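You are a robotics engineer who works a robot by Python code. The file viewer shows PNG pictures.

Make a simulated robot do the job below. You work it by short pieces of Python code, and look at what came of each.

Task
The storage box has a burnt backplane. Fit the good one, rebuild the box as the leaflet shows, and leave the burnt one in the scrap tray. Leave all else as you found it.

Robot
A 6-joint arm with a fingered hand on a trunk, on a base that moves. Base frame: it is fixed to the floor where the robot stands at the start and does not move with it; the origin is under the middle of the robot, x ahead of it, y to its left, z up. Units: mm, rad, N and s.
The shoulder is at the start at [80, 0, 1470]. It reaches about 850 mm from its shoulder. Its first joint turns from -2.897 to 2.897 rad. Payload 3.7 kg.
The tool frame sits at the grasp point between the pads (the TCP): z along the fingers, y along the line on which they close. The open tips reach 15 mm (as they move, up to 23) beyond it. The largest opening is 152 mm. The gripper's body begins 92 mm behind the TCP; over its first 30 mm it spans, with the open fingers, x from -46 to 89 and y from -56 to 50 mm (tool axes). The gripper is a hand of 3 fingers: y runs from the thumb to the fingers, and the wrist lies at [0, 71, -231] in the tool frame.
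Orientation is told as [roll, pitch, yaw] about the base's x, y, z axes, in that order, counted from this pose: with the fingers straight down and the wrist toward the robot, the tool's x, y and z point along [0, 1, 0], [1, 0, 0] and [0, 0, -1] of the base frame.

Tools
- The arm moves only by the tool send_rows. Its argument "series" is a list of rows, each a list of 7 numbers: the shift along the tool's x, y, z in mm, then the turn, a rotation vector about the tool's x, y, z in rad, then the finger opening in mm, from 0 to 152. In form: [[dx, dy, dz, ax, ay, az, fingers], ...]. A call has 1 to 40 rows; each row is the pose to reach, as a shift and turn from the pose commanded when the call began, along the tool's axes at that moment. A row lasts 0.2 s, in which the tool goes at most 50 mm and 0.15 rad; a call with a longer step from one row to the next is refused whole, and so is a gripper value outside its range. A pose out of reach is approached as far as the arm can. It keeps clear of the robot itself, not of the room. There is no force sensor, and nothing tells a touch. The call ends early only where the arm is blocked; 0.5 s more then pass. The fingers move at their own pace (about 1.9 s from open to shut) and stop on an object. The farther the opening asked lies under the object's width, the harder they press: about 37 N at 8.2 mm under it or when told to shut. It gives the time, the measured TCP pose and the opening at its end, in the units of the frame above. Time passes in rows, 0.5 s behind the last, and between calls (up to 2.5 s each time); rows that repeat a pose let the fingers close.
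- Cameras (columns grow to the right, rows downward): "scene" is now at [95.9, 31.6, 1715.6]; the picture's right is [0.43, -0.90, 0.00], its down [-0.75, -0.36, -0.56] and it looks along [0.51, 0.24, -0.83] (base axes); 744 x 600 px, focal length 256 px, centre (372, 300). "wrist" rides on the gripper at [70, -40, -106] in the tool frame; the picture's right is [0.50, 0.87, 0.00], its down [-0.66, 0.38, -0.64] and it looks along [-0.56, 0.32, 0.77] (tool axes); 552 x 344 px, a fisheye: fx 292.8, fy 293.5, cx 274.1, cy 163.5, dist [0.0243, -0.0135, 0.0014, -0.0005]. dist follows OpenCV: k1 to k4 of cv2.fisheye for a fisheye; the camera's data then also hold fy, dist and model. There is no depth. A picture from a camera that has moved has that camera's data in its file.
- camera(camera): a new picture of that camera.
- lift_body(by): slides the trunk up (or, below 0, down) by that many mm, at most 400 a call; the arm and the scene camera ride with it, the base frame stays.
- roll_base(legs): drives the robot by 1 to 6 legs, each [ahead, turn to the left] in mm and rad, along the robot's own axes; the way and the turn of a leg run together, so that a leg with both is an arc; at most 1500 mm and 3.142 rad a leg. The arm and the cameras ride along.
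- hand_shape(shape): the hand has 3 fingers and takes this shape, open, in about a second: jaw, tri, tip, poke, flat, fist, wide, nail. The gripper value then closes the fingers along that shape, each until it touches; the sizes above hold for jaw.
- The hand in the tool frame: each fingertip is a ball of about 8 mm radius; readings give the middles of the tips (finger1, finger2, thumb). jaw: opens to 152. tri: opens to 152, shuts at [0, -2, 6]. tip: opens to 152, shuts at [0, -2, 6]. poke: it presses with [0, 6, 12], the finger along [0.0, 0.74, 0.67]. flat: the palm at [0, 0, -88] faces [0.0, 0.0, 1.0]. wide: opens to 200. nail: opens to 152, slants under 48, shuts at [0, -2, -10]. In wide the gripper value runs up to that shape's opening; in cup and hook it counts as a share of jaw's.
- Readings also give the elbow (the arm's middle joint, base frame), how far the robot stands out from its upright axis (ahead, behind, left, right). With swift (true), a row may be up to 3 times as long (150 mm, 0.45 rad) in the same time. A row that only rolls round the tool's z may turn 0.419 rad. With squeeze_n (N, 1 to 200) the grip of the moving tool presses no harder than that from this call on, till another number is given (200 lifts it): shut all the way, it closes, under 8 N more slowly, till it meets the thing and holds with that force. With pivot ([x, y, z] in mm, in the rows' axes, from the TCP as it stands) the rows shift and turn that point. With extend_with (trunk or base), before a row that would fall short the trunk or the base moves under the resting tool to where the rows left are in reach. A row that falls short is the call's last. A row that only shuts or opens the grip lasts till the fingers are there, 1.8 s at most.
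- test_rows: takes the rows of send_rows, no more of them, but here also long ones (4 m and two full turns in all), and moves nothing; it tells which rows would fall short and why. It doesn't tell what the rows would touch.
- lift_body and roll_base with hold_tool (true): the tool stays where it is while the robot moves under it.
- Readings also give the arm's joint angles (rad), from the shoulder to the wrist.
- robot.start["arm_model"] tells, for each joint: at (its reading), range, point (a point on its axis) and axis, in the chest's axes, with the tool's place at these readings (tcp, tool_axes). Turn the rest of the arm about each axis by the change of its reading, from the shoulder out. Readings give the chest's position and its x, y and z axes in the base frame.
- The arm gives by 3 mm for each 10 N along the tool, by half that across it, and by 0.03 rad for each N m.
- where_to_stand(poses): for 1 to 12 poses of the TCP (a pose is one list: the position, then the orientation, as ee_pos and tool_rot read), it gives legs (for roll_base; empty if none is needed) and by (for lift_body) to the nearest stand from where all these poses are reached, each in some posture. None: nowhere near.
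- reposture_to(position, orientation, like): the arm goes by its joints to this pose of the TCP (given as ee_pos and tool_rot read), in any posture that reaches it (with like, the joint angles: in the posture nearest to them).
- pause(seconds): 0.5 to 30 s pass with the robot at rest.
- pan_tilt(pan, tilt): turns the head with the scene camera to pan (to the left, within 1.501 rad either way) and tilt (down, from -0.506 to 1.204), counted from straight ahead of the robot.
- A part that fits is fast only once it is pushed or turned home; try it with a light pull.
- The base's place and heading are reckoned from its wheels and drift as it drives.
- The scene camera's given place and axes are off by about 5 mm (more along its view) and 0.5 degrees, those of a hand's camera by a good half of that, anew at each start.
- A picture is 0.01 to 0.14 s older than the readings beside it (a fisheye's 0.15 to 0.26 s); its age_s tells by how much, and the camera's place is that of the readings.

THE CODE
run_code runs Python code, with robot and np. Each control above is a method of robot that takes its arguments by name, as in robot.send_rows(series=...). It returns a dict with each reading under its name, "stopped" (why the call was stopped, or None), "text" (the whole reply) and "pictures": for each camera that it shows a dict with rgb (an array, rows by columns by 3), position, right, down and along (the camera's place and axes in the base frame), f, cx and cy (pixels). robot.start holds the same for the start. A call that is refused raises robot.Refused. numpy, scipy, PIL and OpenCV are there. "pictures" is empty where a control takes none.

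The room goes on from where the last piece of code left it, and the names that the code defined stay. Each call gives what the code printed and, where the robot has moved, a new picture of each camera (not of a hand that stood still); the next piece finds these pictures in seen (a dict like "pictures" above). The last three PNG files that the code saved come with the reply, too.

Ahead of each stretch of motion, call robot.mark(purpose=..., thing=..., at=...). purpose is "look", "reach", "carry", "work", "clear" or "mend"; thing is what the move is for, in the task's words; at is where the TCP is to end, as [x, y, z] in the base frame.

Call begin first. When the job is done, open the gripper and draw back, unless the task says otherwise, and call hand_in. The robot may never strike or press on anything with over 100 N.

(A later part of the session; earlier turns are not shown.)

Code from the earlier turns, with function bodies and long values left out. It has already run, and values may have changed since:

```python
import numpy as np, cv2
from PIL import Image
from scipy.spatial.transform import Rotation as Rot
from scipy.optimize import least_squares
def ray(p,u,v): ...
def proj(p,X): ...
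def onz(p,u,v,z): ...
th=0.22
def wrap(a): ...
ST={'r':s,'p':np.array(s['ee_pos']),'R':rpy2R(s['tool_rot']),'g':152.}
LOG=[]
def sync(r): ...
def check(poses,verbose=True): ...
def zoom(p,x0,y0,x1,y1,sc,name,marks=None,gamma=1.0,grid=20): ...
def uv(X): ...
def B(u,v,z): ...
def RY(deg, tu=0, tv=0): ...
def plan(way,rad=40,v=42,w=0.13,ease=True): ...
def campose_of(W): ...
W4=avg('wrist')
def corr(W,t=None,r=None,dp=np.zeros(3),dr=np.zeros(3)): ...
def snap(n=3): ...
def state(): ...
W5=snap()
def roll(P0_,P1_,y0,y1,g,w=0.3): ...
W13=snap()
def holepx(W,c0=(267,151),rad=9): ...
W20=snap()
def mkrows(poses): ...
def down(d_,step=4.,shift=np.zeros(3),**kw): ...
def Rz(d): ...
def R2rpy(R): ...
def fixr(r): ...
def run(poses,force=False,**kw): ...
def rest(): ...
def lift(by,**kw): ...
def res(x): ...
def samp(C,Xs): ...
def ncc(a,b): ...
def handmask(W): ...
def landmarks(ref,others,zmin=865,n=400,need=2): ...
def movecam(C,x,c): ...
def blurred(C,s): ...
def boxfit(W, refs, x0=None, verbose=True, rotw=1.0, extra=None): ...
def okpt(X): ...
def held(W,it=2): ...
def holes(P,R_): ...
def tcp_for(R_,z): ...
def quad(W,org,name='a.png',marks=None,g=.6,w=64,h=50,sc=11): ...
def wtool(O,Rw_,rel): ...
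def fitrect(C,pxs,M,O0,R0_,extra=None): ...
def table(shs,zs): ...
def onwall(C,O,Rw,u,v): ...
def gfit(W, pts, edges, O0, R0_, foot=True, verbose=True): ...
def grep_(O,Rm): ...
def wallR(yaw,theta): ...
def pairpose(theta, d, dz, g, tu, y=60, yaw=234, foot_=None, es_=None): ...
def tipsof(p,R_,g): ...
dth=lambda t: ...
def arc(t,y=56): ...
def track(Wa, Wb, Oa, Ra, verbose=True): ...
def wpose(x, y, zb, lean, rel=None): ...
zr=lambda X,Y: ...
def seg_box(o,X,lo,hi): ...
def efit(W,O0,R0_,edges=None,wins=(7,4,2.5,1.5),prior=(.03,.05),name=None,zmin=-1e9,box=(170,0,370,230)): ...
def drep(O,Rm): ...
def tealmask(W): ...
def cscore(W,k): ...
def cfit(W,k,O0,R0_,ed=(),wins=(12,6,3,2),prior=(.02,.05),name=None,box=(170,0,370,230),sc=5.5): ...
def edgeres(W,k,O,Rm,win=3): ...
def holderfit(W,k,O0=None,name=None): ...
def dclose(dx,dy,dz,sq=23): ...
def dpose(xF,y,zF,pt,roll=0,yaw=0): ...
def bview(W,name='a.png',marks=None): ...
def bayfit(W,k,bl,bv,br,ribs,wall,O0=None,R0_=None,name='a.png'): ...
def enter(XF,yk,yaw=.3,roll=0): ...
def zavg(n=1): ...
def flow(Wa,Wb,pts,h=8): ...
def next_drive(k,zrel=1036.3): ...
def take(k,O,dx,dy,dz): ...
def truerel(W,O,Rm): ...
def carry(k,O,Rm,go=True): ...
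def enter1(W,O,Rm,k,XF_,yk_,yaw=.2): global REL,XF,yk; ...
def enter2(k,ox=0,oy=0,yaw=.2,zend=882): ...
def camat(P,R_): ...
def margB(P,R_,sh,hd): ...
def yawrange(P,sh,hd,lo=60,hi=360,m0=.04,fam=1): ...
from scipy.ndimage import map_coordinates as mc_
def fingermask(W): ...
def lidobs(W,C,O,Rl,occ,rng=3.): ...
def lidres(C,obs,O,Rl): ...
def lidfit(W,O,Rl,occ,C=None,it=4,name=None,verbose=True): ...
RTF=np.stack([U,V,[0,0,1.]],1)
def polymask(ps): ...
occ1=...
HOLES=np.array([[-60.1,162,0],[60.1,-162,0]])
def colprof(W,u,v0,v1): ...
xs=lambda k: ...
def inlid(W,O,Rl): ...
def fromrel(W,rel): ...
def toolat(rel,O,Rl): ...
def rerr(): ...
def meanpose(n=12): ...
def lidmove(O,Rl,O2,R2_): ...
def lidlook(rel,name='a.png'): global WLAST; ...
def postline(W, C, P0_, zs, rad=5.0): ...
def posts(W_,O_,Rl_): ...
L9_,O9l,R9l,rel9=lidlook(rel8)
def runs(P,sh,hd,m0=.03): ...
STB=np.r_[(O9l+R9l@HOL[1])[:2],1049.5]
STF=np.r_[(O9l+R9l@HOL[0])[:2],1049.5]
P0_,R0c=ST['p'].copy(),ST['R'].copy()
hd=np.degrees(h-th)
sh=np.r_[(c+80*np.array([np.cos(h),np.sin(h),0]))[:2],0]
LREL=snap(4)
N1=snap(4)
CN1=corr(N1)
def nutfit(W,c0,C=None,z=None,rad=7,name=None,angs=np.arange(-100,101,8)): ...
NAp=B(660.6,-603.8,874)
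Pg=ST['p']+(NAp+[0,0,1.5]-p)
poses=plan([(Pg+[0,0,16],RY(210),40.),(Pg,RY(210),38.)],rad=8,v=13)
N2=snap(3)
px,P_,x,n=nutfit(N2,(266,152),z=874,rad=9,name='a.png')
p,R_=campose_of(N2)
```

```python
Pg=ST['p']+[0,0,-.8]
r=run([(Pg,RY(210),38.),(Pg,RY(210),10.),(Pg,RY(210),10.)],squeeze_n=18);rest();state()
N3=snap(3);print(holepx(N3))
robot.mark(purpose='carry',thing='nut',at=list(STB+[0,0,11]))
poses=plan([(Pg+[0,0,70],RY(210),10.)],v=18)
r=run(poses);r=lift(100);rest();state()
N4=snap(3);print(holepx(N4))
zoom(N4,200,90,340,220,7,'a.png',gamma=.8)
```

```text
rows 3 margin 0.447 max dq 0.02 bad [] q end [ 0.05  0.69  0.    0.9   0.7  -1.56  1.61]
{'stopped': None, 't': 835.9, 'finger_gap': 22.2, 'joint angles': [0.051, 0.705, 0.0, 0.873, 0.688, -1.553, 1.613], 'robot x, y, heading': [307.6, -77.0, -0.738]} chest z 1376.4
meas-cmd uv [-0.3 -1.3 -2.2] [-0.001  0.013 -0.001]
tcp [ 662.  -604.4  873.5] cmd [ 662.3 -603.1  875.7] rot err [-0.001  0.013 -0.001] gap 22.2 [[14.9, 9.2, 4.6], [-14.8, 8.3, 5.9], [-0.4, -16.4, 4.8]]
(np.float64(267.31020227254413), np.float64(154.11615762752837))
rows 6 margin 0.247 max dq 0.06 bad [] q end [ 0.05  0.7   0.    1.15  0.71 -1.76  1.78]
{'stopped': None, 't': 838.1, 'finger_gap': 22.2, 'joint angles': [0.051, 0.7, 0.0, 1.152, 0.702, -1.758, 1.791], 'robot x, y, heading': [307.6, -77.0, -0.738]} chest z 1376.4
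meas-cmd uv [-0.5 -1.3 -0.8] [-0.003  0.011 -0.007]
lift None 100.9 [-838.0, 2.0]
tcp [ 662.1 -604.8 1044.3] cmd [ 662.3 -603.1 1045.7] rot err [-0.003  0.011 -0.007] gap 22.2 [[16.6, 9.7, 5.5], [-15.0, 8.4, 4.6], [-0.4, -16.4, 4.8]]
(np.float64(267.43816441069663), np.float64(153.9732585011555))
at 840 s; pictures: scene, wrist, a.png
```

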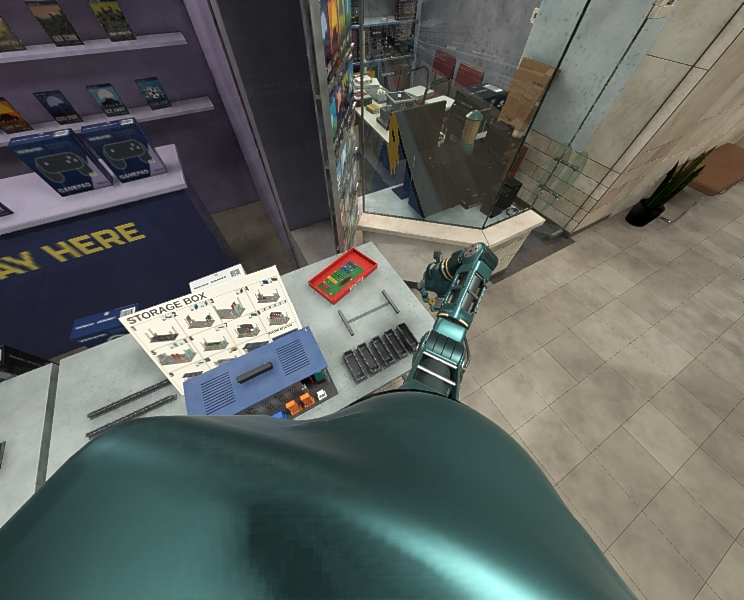

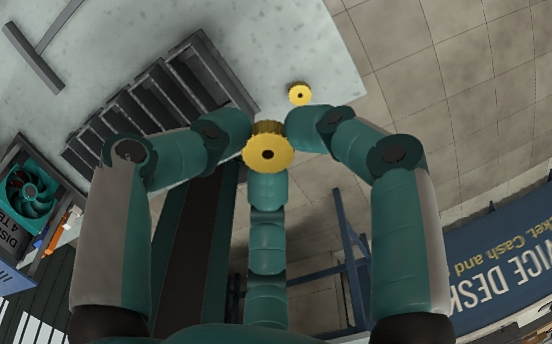

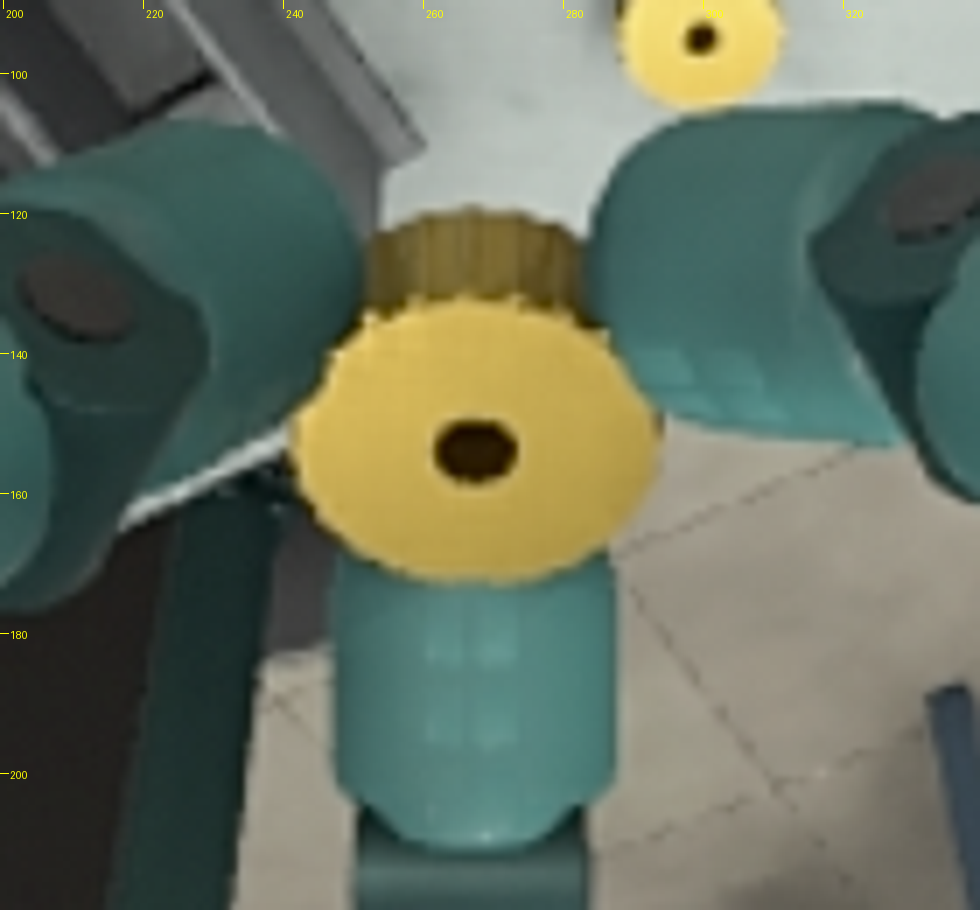

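```python
for S_ in (STB,STF):
    print([(z,yawrange(np.r_[S_[:2],z],sh+[0,0,1477.5],hd,m0=.03)) for z in (1057,1061,1075,1087)])
poses=plan([(B(745,-340,1088),RY(222),10.),(np.r_[STB[:2],1086]+B(-1.5,1,0),RY(250),10.)],rad=110,v=40)
r=run(poses);rest();state()
N5=snap(6);CN5=corr(N5);print(holepx(N5),proj(CN5,STB))
zoom(N5,200,70,340,200,7,'a.png',gamma=.8,marks=proj(CN5,STB))
```

```text
[(1057, (192, 261, 72)), (1061, (192, 258, 69)), (1075, (192, 255, 66)), (1087, (192, 252, 63))]
[(1057, (237, 309, 75)), (1061, (237, 309, 75)), (1075, (237, 306, 72)), (1087, (237, 300, 66))]
rows 13 margin 0.057 max dq 0.12 bad [] q end [-0.79  0.46  0.    1.76  0.75 -1.95  2.14]
{'stopped': None, 't': 843.4, 'finger_gap': 22.5, 'joint angles': [-0.789, 0.466, 0.0, 1.742, 0.738, -1.948, 2.131], 'robot x, y, heading': [307.6, -77.0, -0.738]} chest z 1477.3
meas-cmd uv [ 3.1 -2.  -2.3] [-0.009  0.006  0.001]
tcp [ 762.9 -214.4 1083.6] cmd [ 760.  -211.9 1086. ] rot err [-0.005  0.008 -0.003] gap 22.5 [[16.6, 9.7, 5.5], [-14.2, 7.8, 5.0], [-0.4, -16.4, 4.8]]
(np.float64(267.3448923151876), np.float64(153.2687893160617)) [[264.583 119.51 ]]
at 844 s; pictures: scene, wrist, a.png
```

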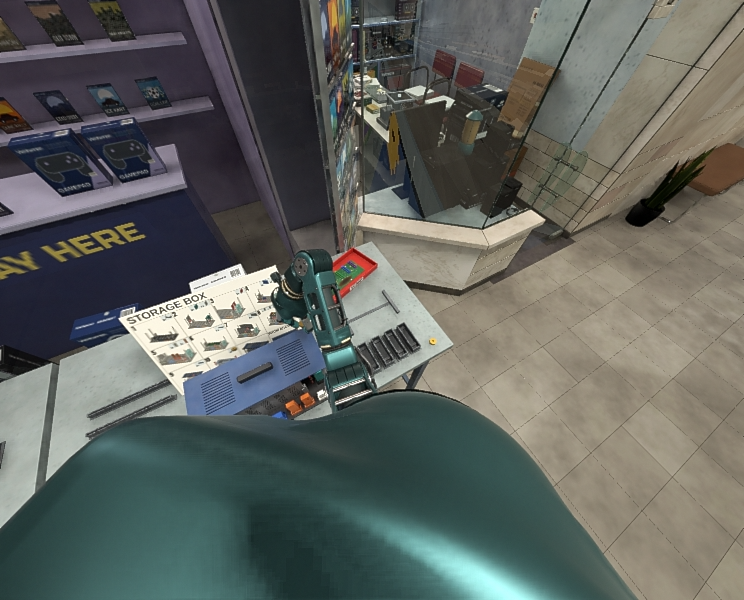

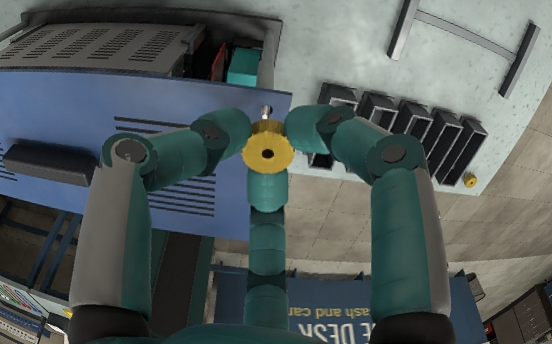

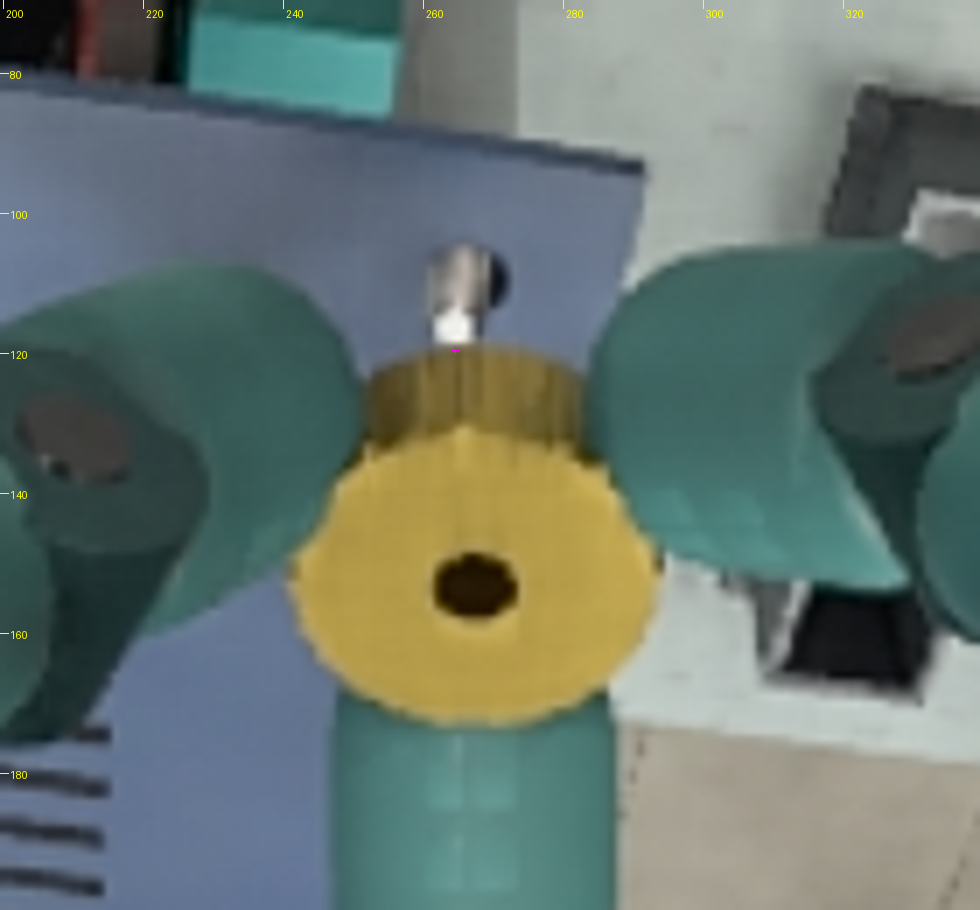

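```python
occ3=polymask([[(64,344),(76,190),(84,168),(108,134),(170,128),(200,108),(250,100),(300,100),(345,105),(380,130),(420,138),(440,175),(452,344),(365,344),(368,200),(345,180),(295,160),(295,344),(243,344),(243,160),(190,183),(160,198),(160,344)],[(0,135),(100,150),(100,192),(0,175)]])
O,Rl,obs=lidfit(N5,O9l+B(1.5,0,0),R9l,occ3,name='b.png',it=5)
def studtip(C,px,O,Rl,h=8.6):
    d=ray(C,*px);n=Rl[:,2];return C['position']+d*((O+h*n-C['position'])@n)/(d@n)
print(np.round(N5['rgb'][111:121,259:271].mean(2)).astype(int))
T5=studtip(CN5,(264.5,116.7),O,Rl);print(uv(T5),(Rl.T@(T5-O)).round(1))
def nutpos(W,C=None):
    C=corr(W) if C is None else C;p,R_=campose_of(W)
    px,P_,x,n=nutfit(W,(267,153),z=p[2]-2,rad=9,angs=np.r_[np.arange(-88,-30,6),np.arange(-24,25,12),np.arange(34,90,6)])
    P2_=C['position']+(P_-C['position'])*12.0/x[0];print('nut px',px,x,n,'in tool',(R_.T@(P2_-p)).round(1));return P2_
for W_ in (N2,N3,N4,N5,W13,W20): Pn_=nutpos(W_)
Pn_=nutpos(N5);print('nut top - tip',uv(Pn_-T5))
```

```text
lid [ 703.6  -51.2 1042. ] roll(+V end up),pitch(front up),yaw [-0.75 -0.63  0.91] n 54 rms 0.6 {'sl': (15, -0.13), 'y0': (3, 2.59), 'y1': (6, -0.38), 'hl': (0, 0.0), 'hw': (30, -0.03)}
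[[ 88  91 107 106 121 146 162 153 117  82  69  17]
 [ 88  93 107 104 115 140 171 152 110  74  64  18]
 [ 90  93 106  92  99 133 187 146  96  63  64  33]
 [ 93  96 103  88 127 191 211 129  72  51  69  89]
 [ 92  91  94 150 198 224 230 201 116  56  83 103]
 [ 92  88  85 183 232 234 235 235 133  54  92 105]
 [ 91  87  81 177 226 230 233 229 131  59  97 105]
 [ 90  89  87 148 195 222 232 205 133  86 106 104]
 [ 90  87  81  95 101 102  97  99  86  82  96  95]
 [ 82  79  65  72  74  72  63  74  72  73  88  87]]
[ 765.7 -212.3 1053.4] [  59.6 -162.2    8.6]
nut px (np.float64(266.86), np.float64(155.07)) [11.98  0.01 -0.06] 25 in tool [-0.5  0.4  2.2]
nut px (np.float64(267.31), np.float64(154.12)) [12.19 -0.24 -0.04] 25 in tool [ 1.4 -0.4  0.3]
nut px (np.float64(267.44), np.float64(153.97)) [12.18 -0.28 -0.12] 25 in tool [ 1.4 -0.3  0.4]
nut px (np.float64(267.34), np.float64(153.27)) [12.14  0.3  -0.01] 25 in tool [ 1.5 -0.4  0.8]
nut px (np.float64(267.77), np.float64(154.38)) [12.19 -0.2  -0.28] 25 in tool [ 1.3 -0.1  0.3]
nut px (np.float64(267.5), np.float64(154.53)) [12.32 -0.42 -0.17] 25 in tool [ 2.  -0.6 -0.8]
nut px (np.float64(267.34), np.float64(153.27)) [12.14  0.3  -0.01] 25 in tool [ 1.5 -0.4  0.8]
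nut top - tip [-1.  -2.2 29.7]
at 844 s; pictures: b.png
```

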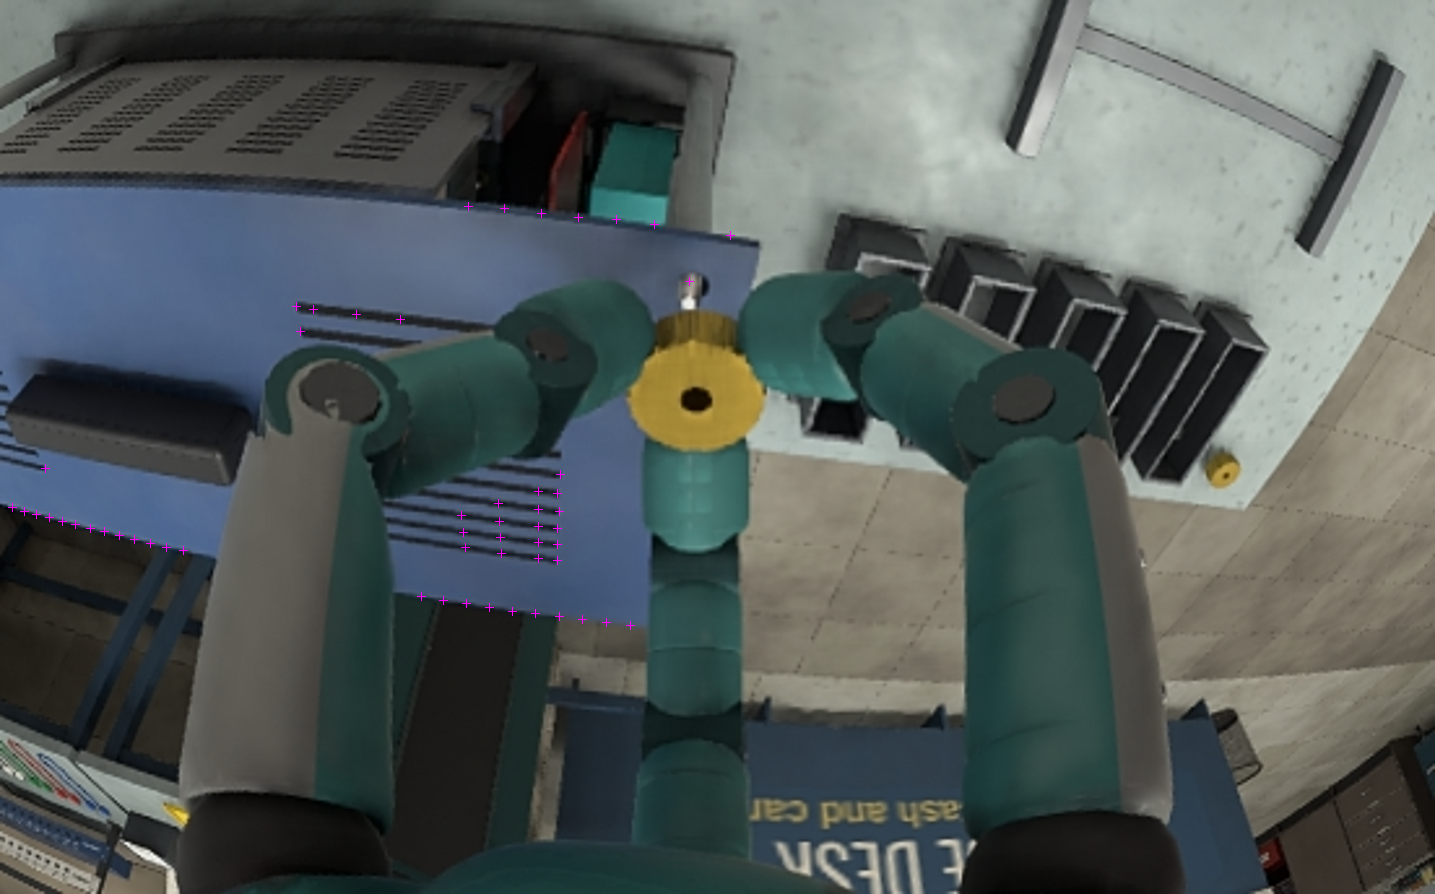

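```python
def lidfit4(W,O,Rl,occ,it=4,name=None,back=False):
    C=corr(W)
    for i in range(it):
        obs=lidobs(W,C,O,Rl,occ)
        cl=Rl.T@(C['position']-O)
        obs=[o for o in obs if not (o[0] in('hw','hl') and cl@o[2]>o[1]@o[2])]
        so=least_squares(lambda x:lidres(C,obs,O+x[:3],Rz(x[3])@Rl),np.zeros(4),loss='soft_l1',f_scale=.2)
        O,Rl=O+so.x[:3],Rz(so.x[3])@Rl
    print('lid',uv(O),np.degrees(Rot.from_matrix(RTF.T@Rl).as_rotvec()).round(2),'n',len(obs),'rms',np.sqrt(np.mean(so.fun**2)).round(2),{k:(sum(o[0]==k for o in obs),round(float(np.median([f for f,o in zip(so.fun,obs) if o[0]==k] or [0])),2)) for k in ('sl','y0','y1','hl','hw')})
    if name: zoom(W,0,0,552,344,2.6,name,marks=[o[3] for o in obs]+list(proj(C,O+HOLES@Rl.T)),grid=0)
    return O,Rl
O,Rl=lidfit4(N5,O9l+B(1.5,0,0),RTF,occ3,name='b.png')
T5=studtip(CN5,(264.5,116.5),O,Rl);print(uv(T5),(Rl.T@(T5-O)).round(1),uv(campose_of(N5)[0]))
print((Rl.T@(onz(CN5,266.8,109.3,O[2])-O)).round(1))
ims=[]
for W_ in (W13,W20,N5):
    zoom(W_,250,90,285,130,13,'a.png',gamma=.7,grid=5);ims.append(np.array(Image.open('a.png')))
Image.fromarray(np.hstack(ims)).save('a.png')
```

```text
lid [ 703.   -51.2 1040.8] [ 0.    0.   -0.21] n 48 rms 0.18 {'sl': (16, -0.1), 'y0': (3, -0.1), 'y1': (6, 0.04), 'hl': (0, 0.0), 'hw': (23, -0.04)}
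[ 763.3 -212.6 1049.4] [  61.  -161.1    8.6] [ 763.1 -214.4 1083.9]
[  60.8 -162.3    0. ]
at 844 s; pictures: b.png, a.png
```

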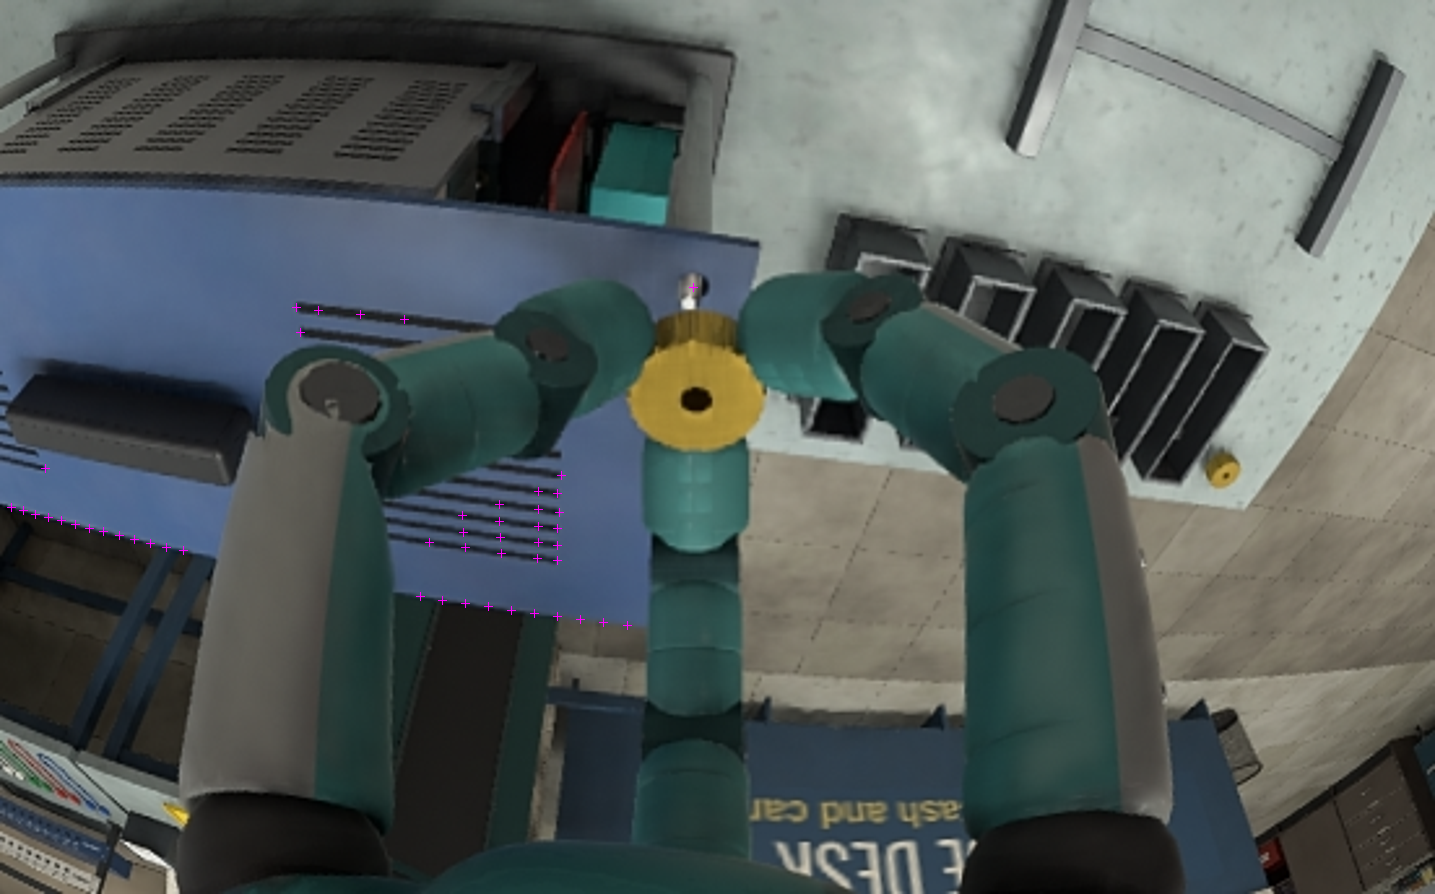

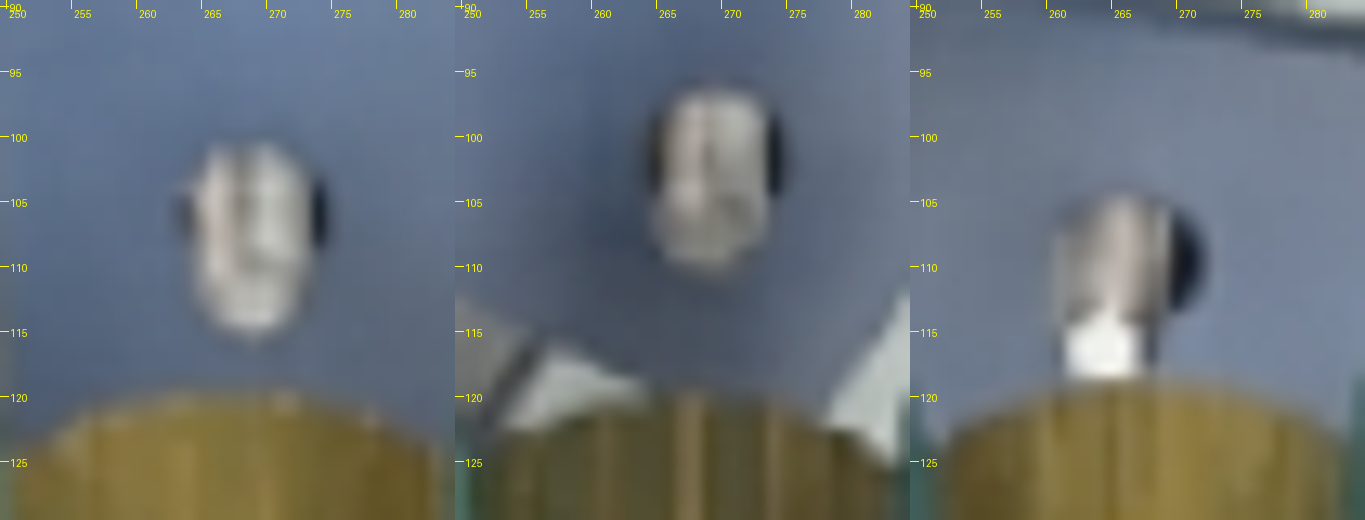

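```python
for W_,q in ((W13,(268.6,112.6)),(W20,(269.2,107.6))):
    C=corr(W_);p,R_=campose_of(W_);T_=onz(C,*q,1049.4);print('old: tip in tool',(R_.T@(T_-p)).round(1))
p,R_=campose_of(N5);print('now',(R_.T@(T5-p)).round(1))
SBL=Rl.T@(T5-O);ON5,RN5=O,Rl
NUTT=np.array([.5,0,1.6])
def nutlook(O,Rl,SL,name='a.png'):
    W=snap(5);O,Rl=lidfit4(W,O,Rl,occ3);p,R_=campose_of(W);C=corr(W);px=holepx(W)
    d=ray(C,*px);top=C['position']+d*((p+R_@NUTT-C['position'])@R_[:,2])/(d@R_[:,2]);bot=top+15*R_[:,2]
    print('hole px',np.round(px,2),'nut bottom - tip',uv(bot-(O+Rl@SL)),'nut top over lid',round(top[2]-O[2],2),'tcp over lid',round(p[2]-O[2],2))
    zoom(W,200,85,340,200,8,name,gamma=.75);return W,O,Rl,bot-(O+Rl@SL)
P_=ST['p']+B(-.3,1.8,-16)
r=run(plan([(P_,RY(254),10.)],v=6));rest();state()
N6,O,Rl,e_=nutlook(ON5,RN5,SBL)
```

```text
old: tip in tool [ 0.4  0.1 39.7]
old: tip in tool [ 0.5  0.3 45.5]
now [-0.2 -2.1 34.5]
rows 5 margin 0.057 max dq 0.03 bad [] q end [-0.79  0.44  0.    1.72  0.76 -1.94  2.05]
{'stopped': None, 't': 845.4, 'finger_gap': 22.6, 'joint angles': [-0.791, 0.454, 0.0, 1.693, 0.745, -1.939, 2.049], 'robot x, y, heading': [307.6, -77.0, -0.738]} chest z 1477.3
meas-cmd uv [ 2.7 -0.  -3.6] [-0.009  0.01  -0.007]
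tcp [ 762.5 -210.3 1066.6] cmd [ 759.7 -210.1 1070. ] rot err [-0.009  0.01  -0.007] gap 22.6 [[16.6, 9.7, 5.5], [-15.2, 7.8, 5.1], [-0.4, -16.4, 4.8]]
lid [ 702.7  -50.2 1041.4] [ 0.    0.   -0.36] n 45 rms 0.18 {'sl': (17, -0.12), 'y0': (1, -0.09), 'y1': (8, 0.03), 'hl': (0, 0.0), 'hw': (19, -0.06)}
hole px [267.31 153.43] nut bottom - tip [ 0.1 -0.1  1.8] nut top over lid 25.41 tcp over lid 27.02
at 846 s; pictures: scene, wrist, a.png
```

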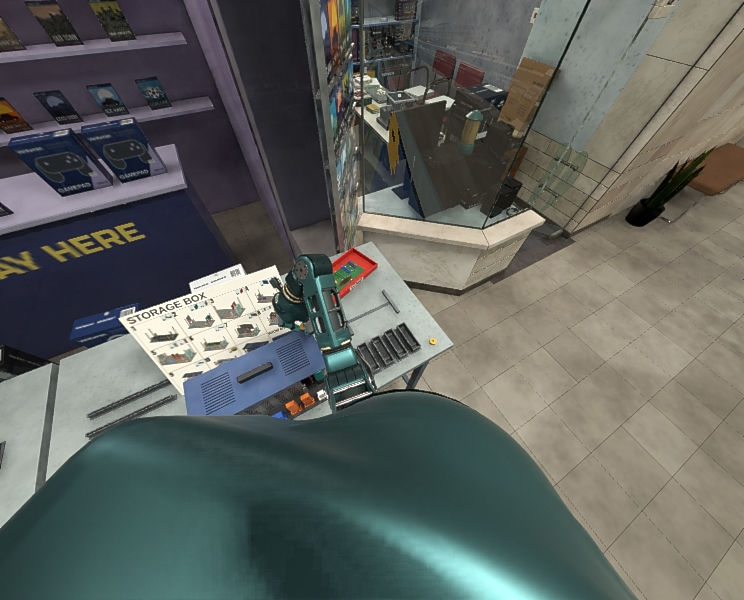

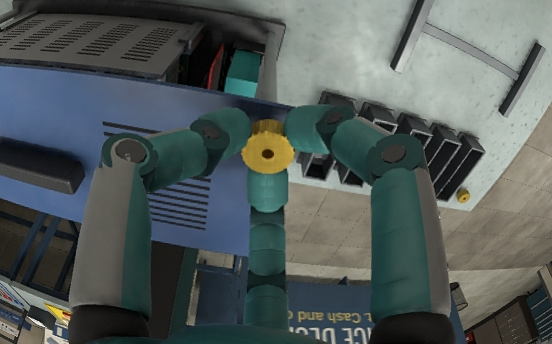

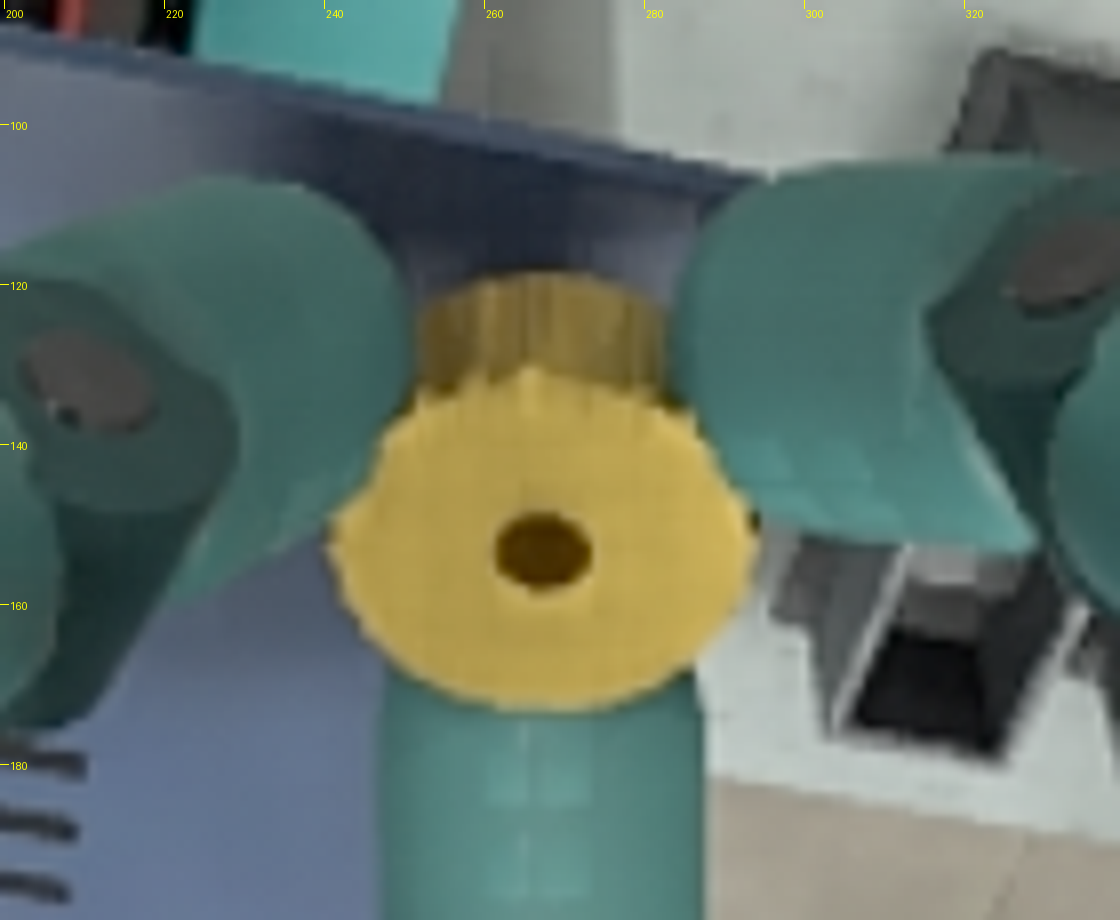

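```python
r=down(7.8,step=1.6);rest();state()
N7,O,Rl,e_=nutlook(O,Rl,SBL)
```

```text
rows 5 margin 0.067 max dq 0.02 bad [] q end [-0.79  0.43  0.    1.7   0.75 -1.93  2.03]
{'stopped': None, 't': 847.4, 'finger_gap': 22.5, 'joint angles': [-0.789, 0.443, 0.0, 1.679, 0.738, -1.922, 2.03], 'robot x, y, heading': [307.6, -77.0, -0.738]} chest z 1477.2
meas-cmd uv [ 1.4 -1.  -2.4] [-0.009  0.01  -0.007]
tcp [ 761.  -211.1 1059.8] cmd [ 759.7 -210.1 1062.2] rot err [-0.007  0.009 -0.007] gap 22.5 [[16.6, 9.7, 5.5], [-15.2, 7.8, 5.1], [-0.4, -16.4, 4.8]]
lid [ 701.6  -50.2 1040.5] [ 0.    0.   -0.25] n 45 rms 0.19 {'sl': (15, -0.05), 'y0': (1, -0.01), 'y1': (9, 0.02), 'hl': (0, 0.0), 'hw': (20, -0.04)}
hole px [267.37 153.65] nut bottom - tip [-0.4 -0.4 -6. ] nut top over lid 17.61 tcp over lid 19.22
at 848 s; pictures: scene, wrist, a.png
```

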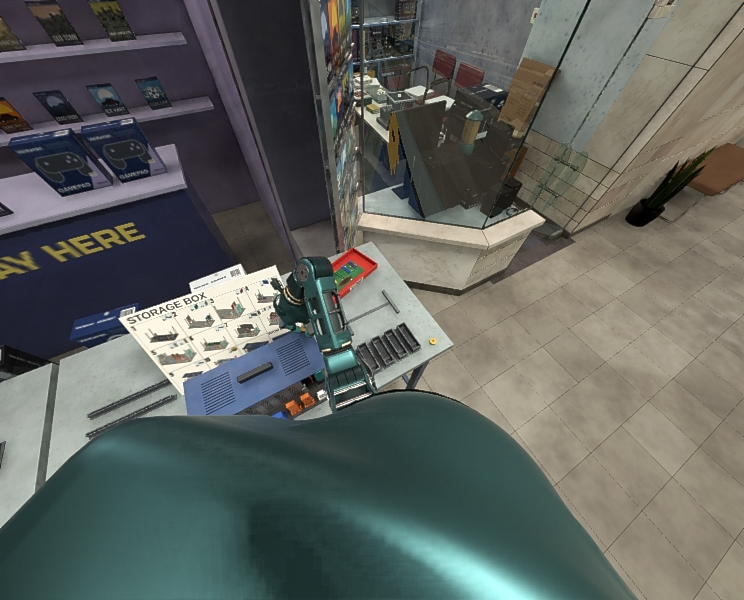

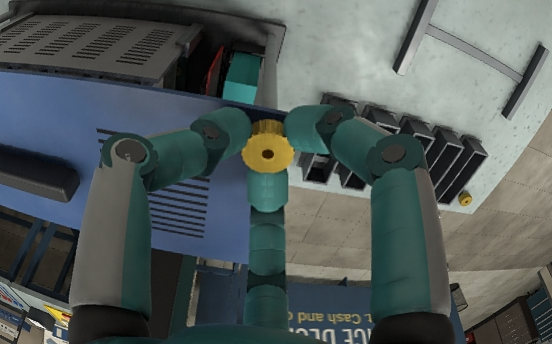

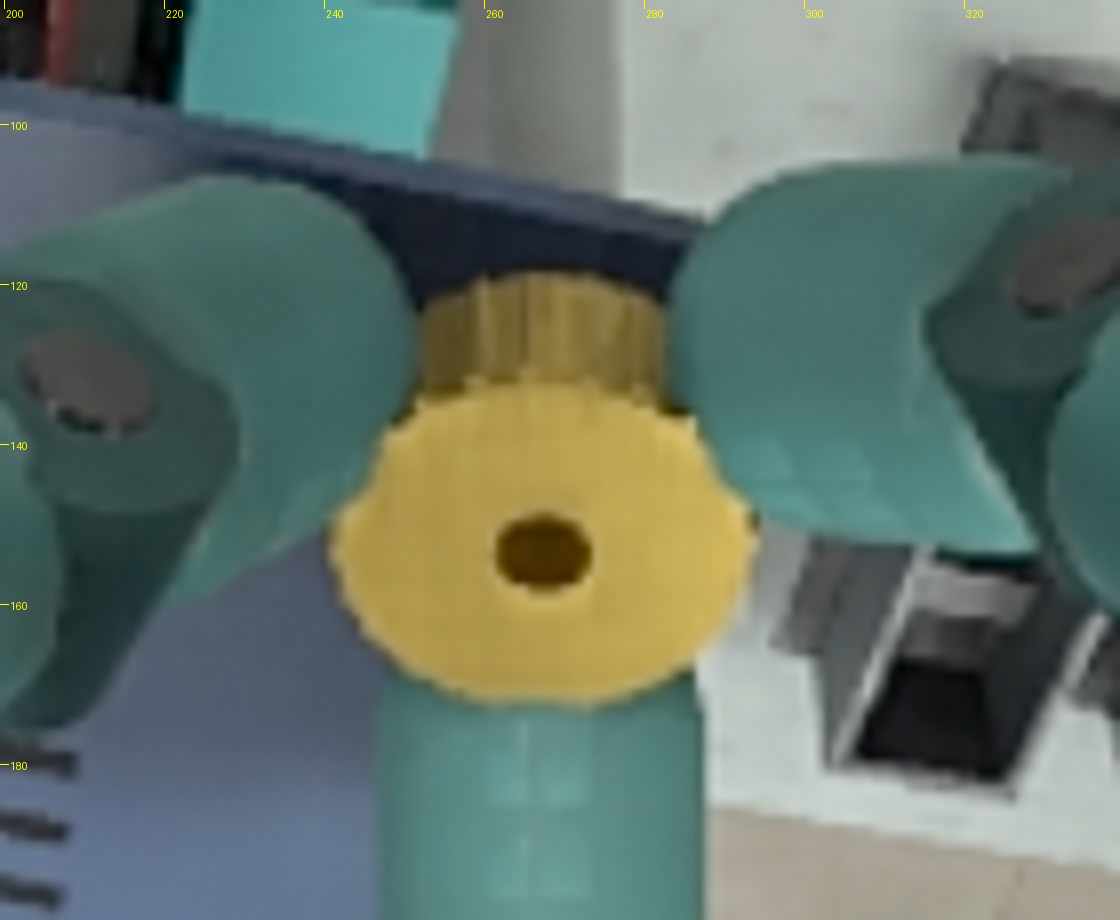

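```python
r=down(1.6,step=.8);rest();state()
N8,O,Rl,e_=nutlook(O,Rl,SBL)
```

```text
rows 2 margin 0.083 max dq 0.02 bad [] q end [-0.79  0.43  0.    1.7   0.75 -1.92  2.03]
{'stopped': None, 't': 848.8, 'finger_gap': 22.6, 'joint angles': [-0.791, 0.442, 0.0, 1.679, 0.738, -1.918, 2.028], 'robot x, y, heading': [307.6, -77.0, -0.738]} chest z 1477.3
meas-cmd uv [ 1.4 -0.9 -1.2] [-0.007  0.005 -0.009]
tcp [ 761.1 -211.  1059.4] cmd [ 759.7 -210.1 1060.6] rot err [-0.007  0.005 -0.009] gap 22.6 [[16.6, 9.7, 5.5], [-15.2, 7.8, 5.1], [-0.4, -16.4, 4.8]]
lid [ 700.7  -50.2 1039.9] [ 0.   0.  -0.1] n 45 rms 0.2 {'sl': (16, -0.17), 'y0': (1, -0.36), 'y1': (9, -0.02), 'hl': (0, 0.0), 'hw': (19, -0.09)}
hole px [267.5  154.16] nut bottom - tip [-0.2 -0.6 -5.9] nut top over lid 17.71 tcp over lid 19.31
at 849 s; pictures: scene, wrist, a.png
```

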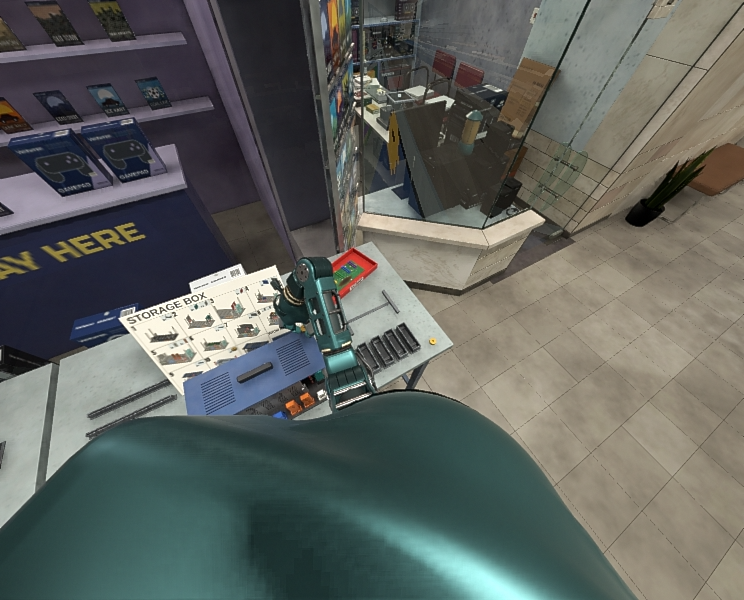

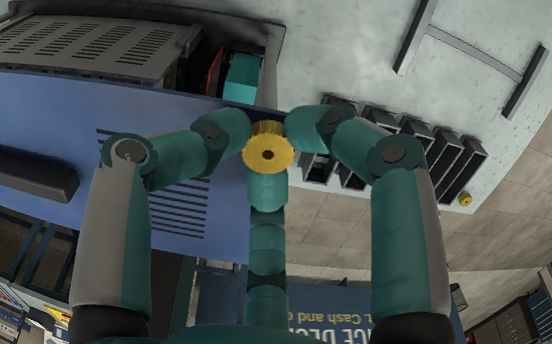

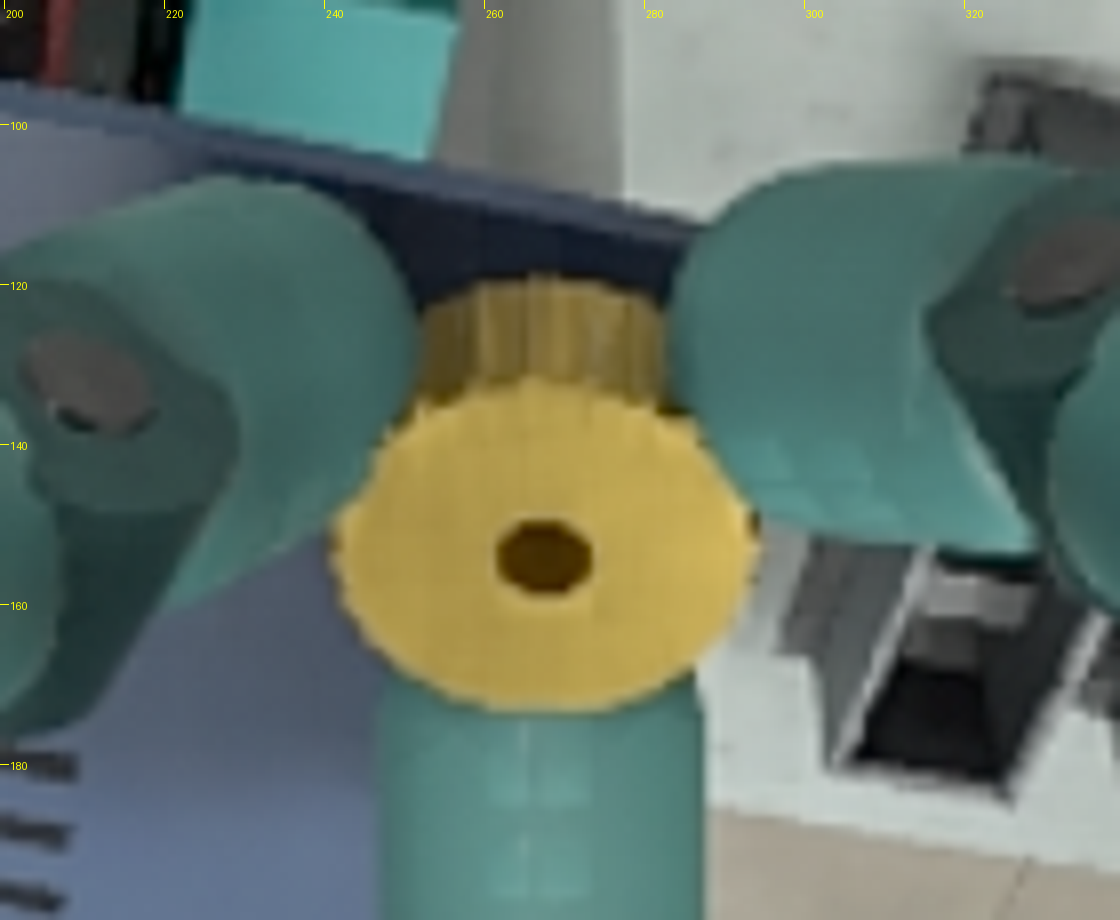

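```python
robot.mark(purpose='work',thing='nut',at=list(STB+[0,0,8]))
P0_=ST['p'].copy()
r=run(roll(P0_,P0_+[0,0,-.2],254,193,10.,.2));rest();state()
N9,O,Rl,e_=nutlook(O,Rl,SBL)
```

```text
rows 7 margin 0.076 max dq 0.16 bad [] q end [-0.91  0.29  0.    1.93  0.17 -1.54  2.93]
{'stopped': None, 't': 851.2, 'finger_gap': 22.6, 'joint angles': [-0.908, 0.304, 0.0, 1.909, 0.168, -1.543, 2.932], 'robot x, y, heading': [307.6, -77.0, -0.738]} chest z 1476.4
meas-cmd uv [ 3.7 -1.2 -0.7] [-0.004  0.01  -0.011]
tcp [ 763.4 -211.3 1059.7] cmd [ 759.7 -210.1 1060.4] rot err [-0.004  0.01  -0.011] gap 22.6 [[14.9, 9.3, 4.0], [-14.5, 9.2, 5.0], [-0.4, -16.4, 4.8]]
lid [ 702.3  -50.8 1041.5] [ 0.    0.   -0.11] n 93 rms 0.18 {'sl': (48, -0.08), 'y0': (10, 0.02), 'y1': (10, -0.03), 'hl': (4, -0.02), 'hw': (21, -0.15)}
hole px [268.05 154.6 ] nut bottom - tip [-1.5  0.  -6.9] nut top over lid 16.74 tcp over lid 18.33
at 852 s; pictures: scene, wrist, a.png
```

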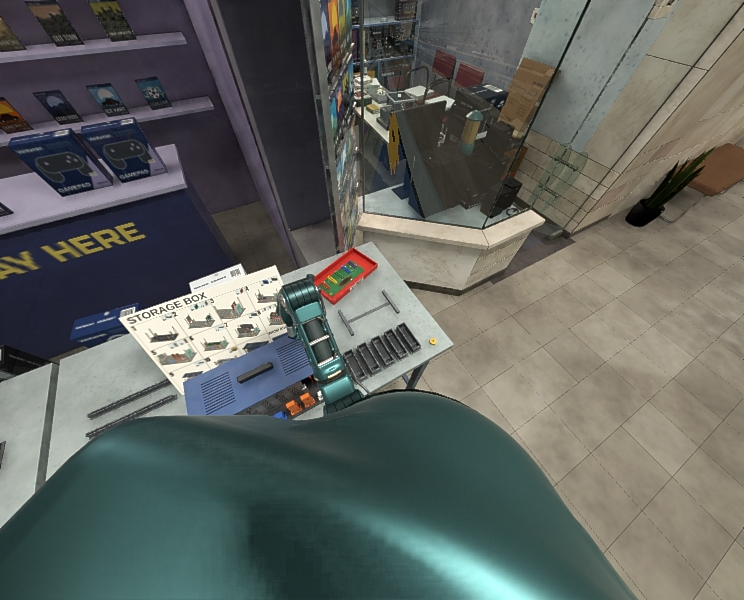

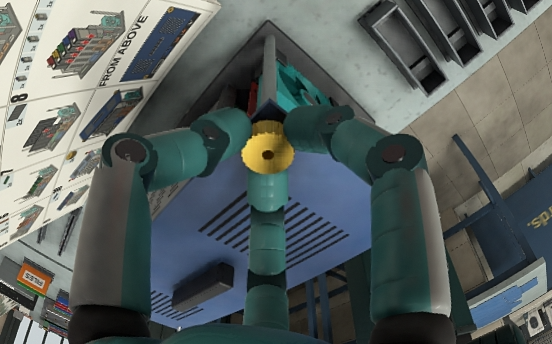

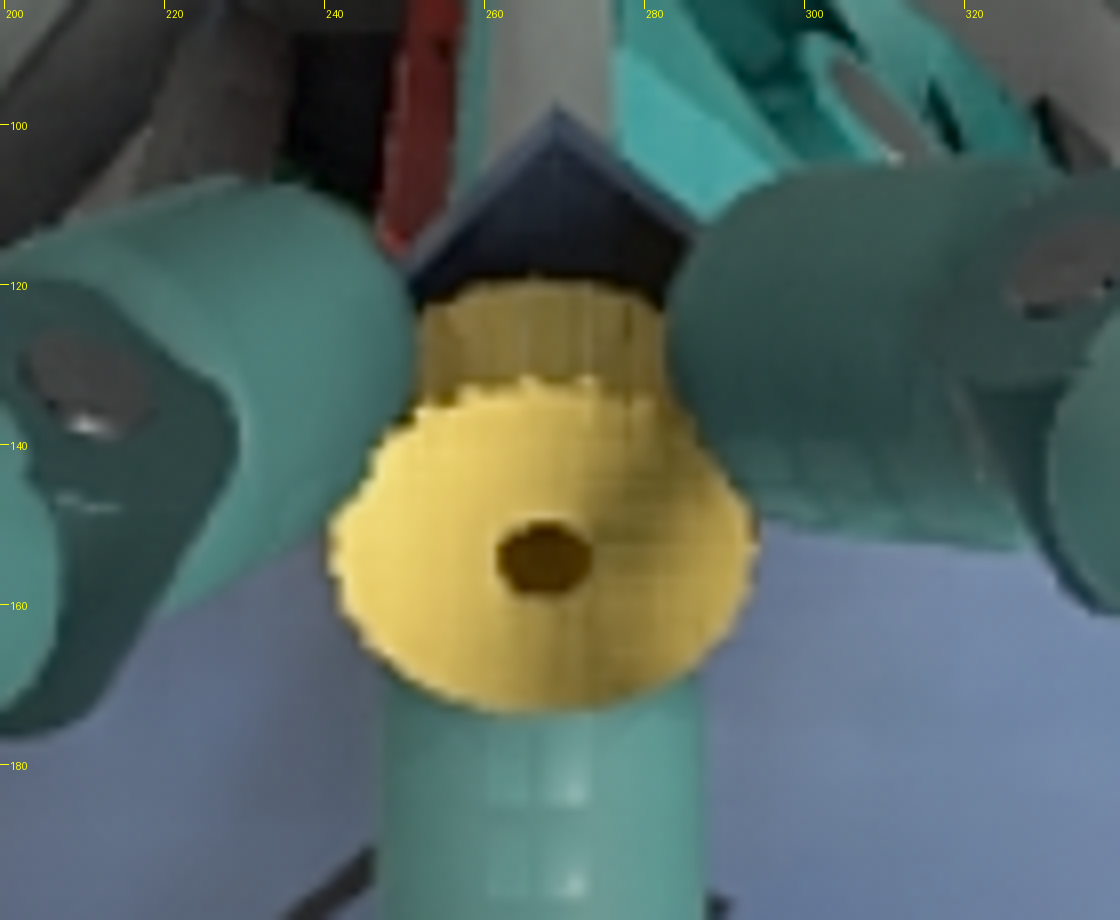

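```python
def stroke2(Pl,Pn,ya,yb,sq=18,look=None):
    ycur=np.degrees(R2rpy(ST['R'])[2]-th)%360;Pc=ST['p'].copy()
    back=[(Pc,RY(ycur),32.)]+roll(Pl,Pl,ycur,ya,32.)
    fwd=[(Pl,RY(ya),10.)]+roll(Pl,Pn,ya,yb,10.,0.22)
    assert check(back+fwd,False)
    for poses in ([back,fwd] if look else [back+fwd]):
        r=fixr(robot.send_rows(series=mkrows(poses),squeeze_n=sq));ST['r']=r;LOG.append(r)
        if r['stopped']: print(r['text']);sync(r);raise Exception('stopped')
        ST['p'],ST['R'],ST['g']=poses[-1][0].copy(),poses[-1][1],poses[-1][2]
        if look and poses is back: look()
    W=r['pictures']['wrist'] if r.get('pictures') and 'wrist' in r['pictures'] else None
    print(r['t'],uv(np.array(r['ee_pos'])),'dz',round(r['ee_pos'][2]-Pn[2],1),'yaw err',round(wrap(r['tool_rot'][2]-th-np.radians(yb)),3),r['finger_gap'],None if W is None else np.round(holepx(W),1))
    return r
PBR=np.r_[(ST['p']+B(.2,0,0))[:2],0];NSB=1;SW=[]
for k in range(5):
    z=1061.3-.14*k
    r=stroke2(PBR+[0,0,z],PBR+[0,0,z-1.1],258,192);NSB+=1;SW.append(r)
rest();N10,O,Rl,e_=nutlook(O,Rl,SBL)
```

```text
856.6 [ 760.7 -212.  1057.3] dz -2.9 yaw err -0.008 23.7 None
861.4 [ 763.1 -212.4 1057.9] dz -2.2 yaw err -0.008 18.7 None
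866.5 [ 763.3 -212.6 1057.7] dz -2.2 yaw err -0.011 19.4 None
871.4 [ 762.  -210.8 1056.2] dz -3.6 yaw err -0.005 25.1 None
876.0 [ 762.3 -210.5 1057.3] dz -2.3 yaw err -0.012 25.1 None
lid [ 702.2  -49.8 1040.1] [ 0.    0.   -0.11] n 91 rms 0.17 {'sl': (51, -0.04), 'y0': (9, -0.12), 'y1': (11, -0.09), 'hl': (4, -0.06), 'hw': (16, -0.13)}
hole px [268.03 155.88] nut bottom - tip [-1.4  0.4 -7.8] nut top over lid 15.84 tcp over lid 17.43
at 876 s; pictures: scene, wrist, a.png
```

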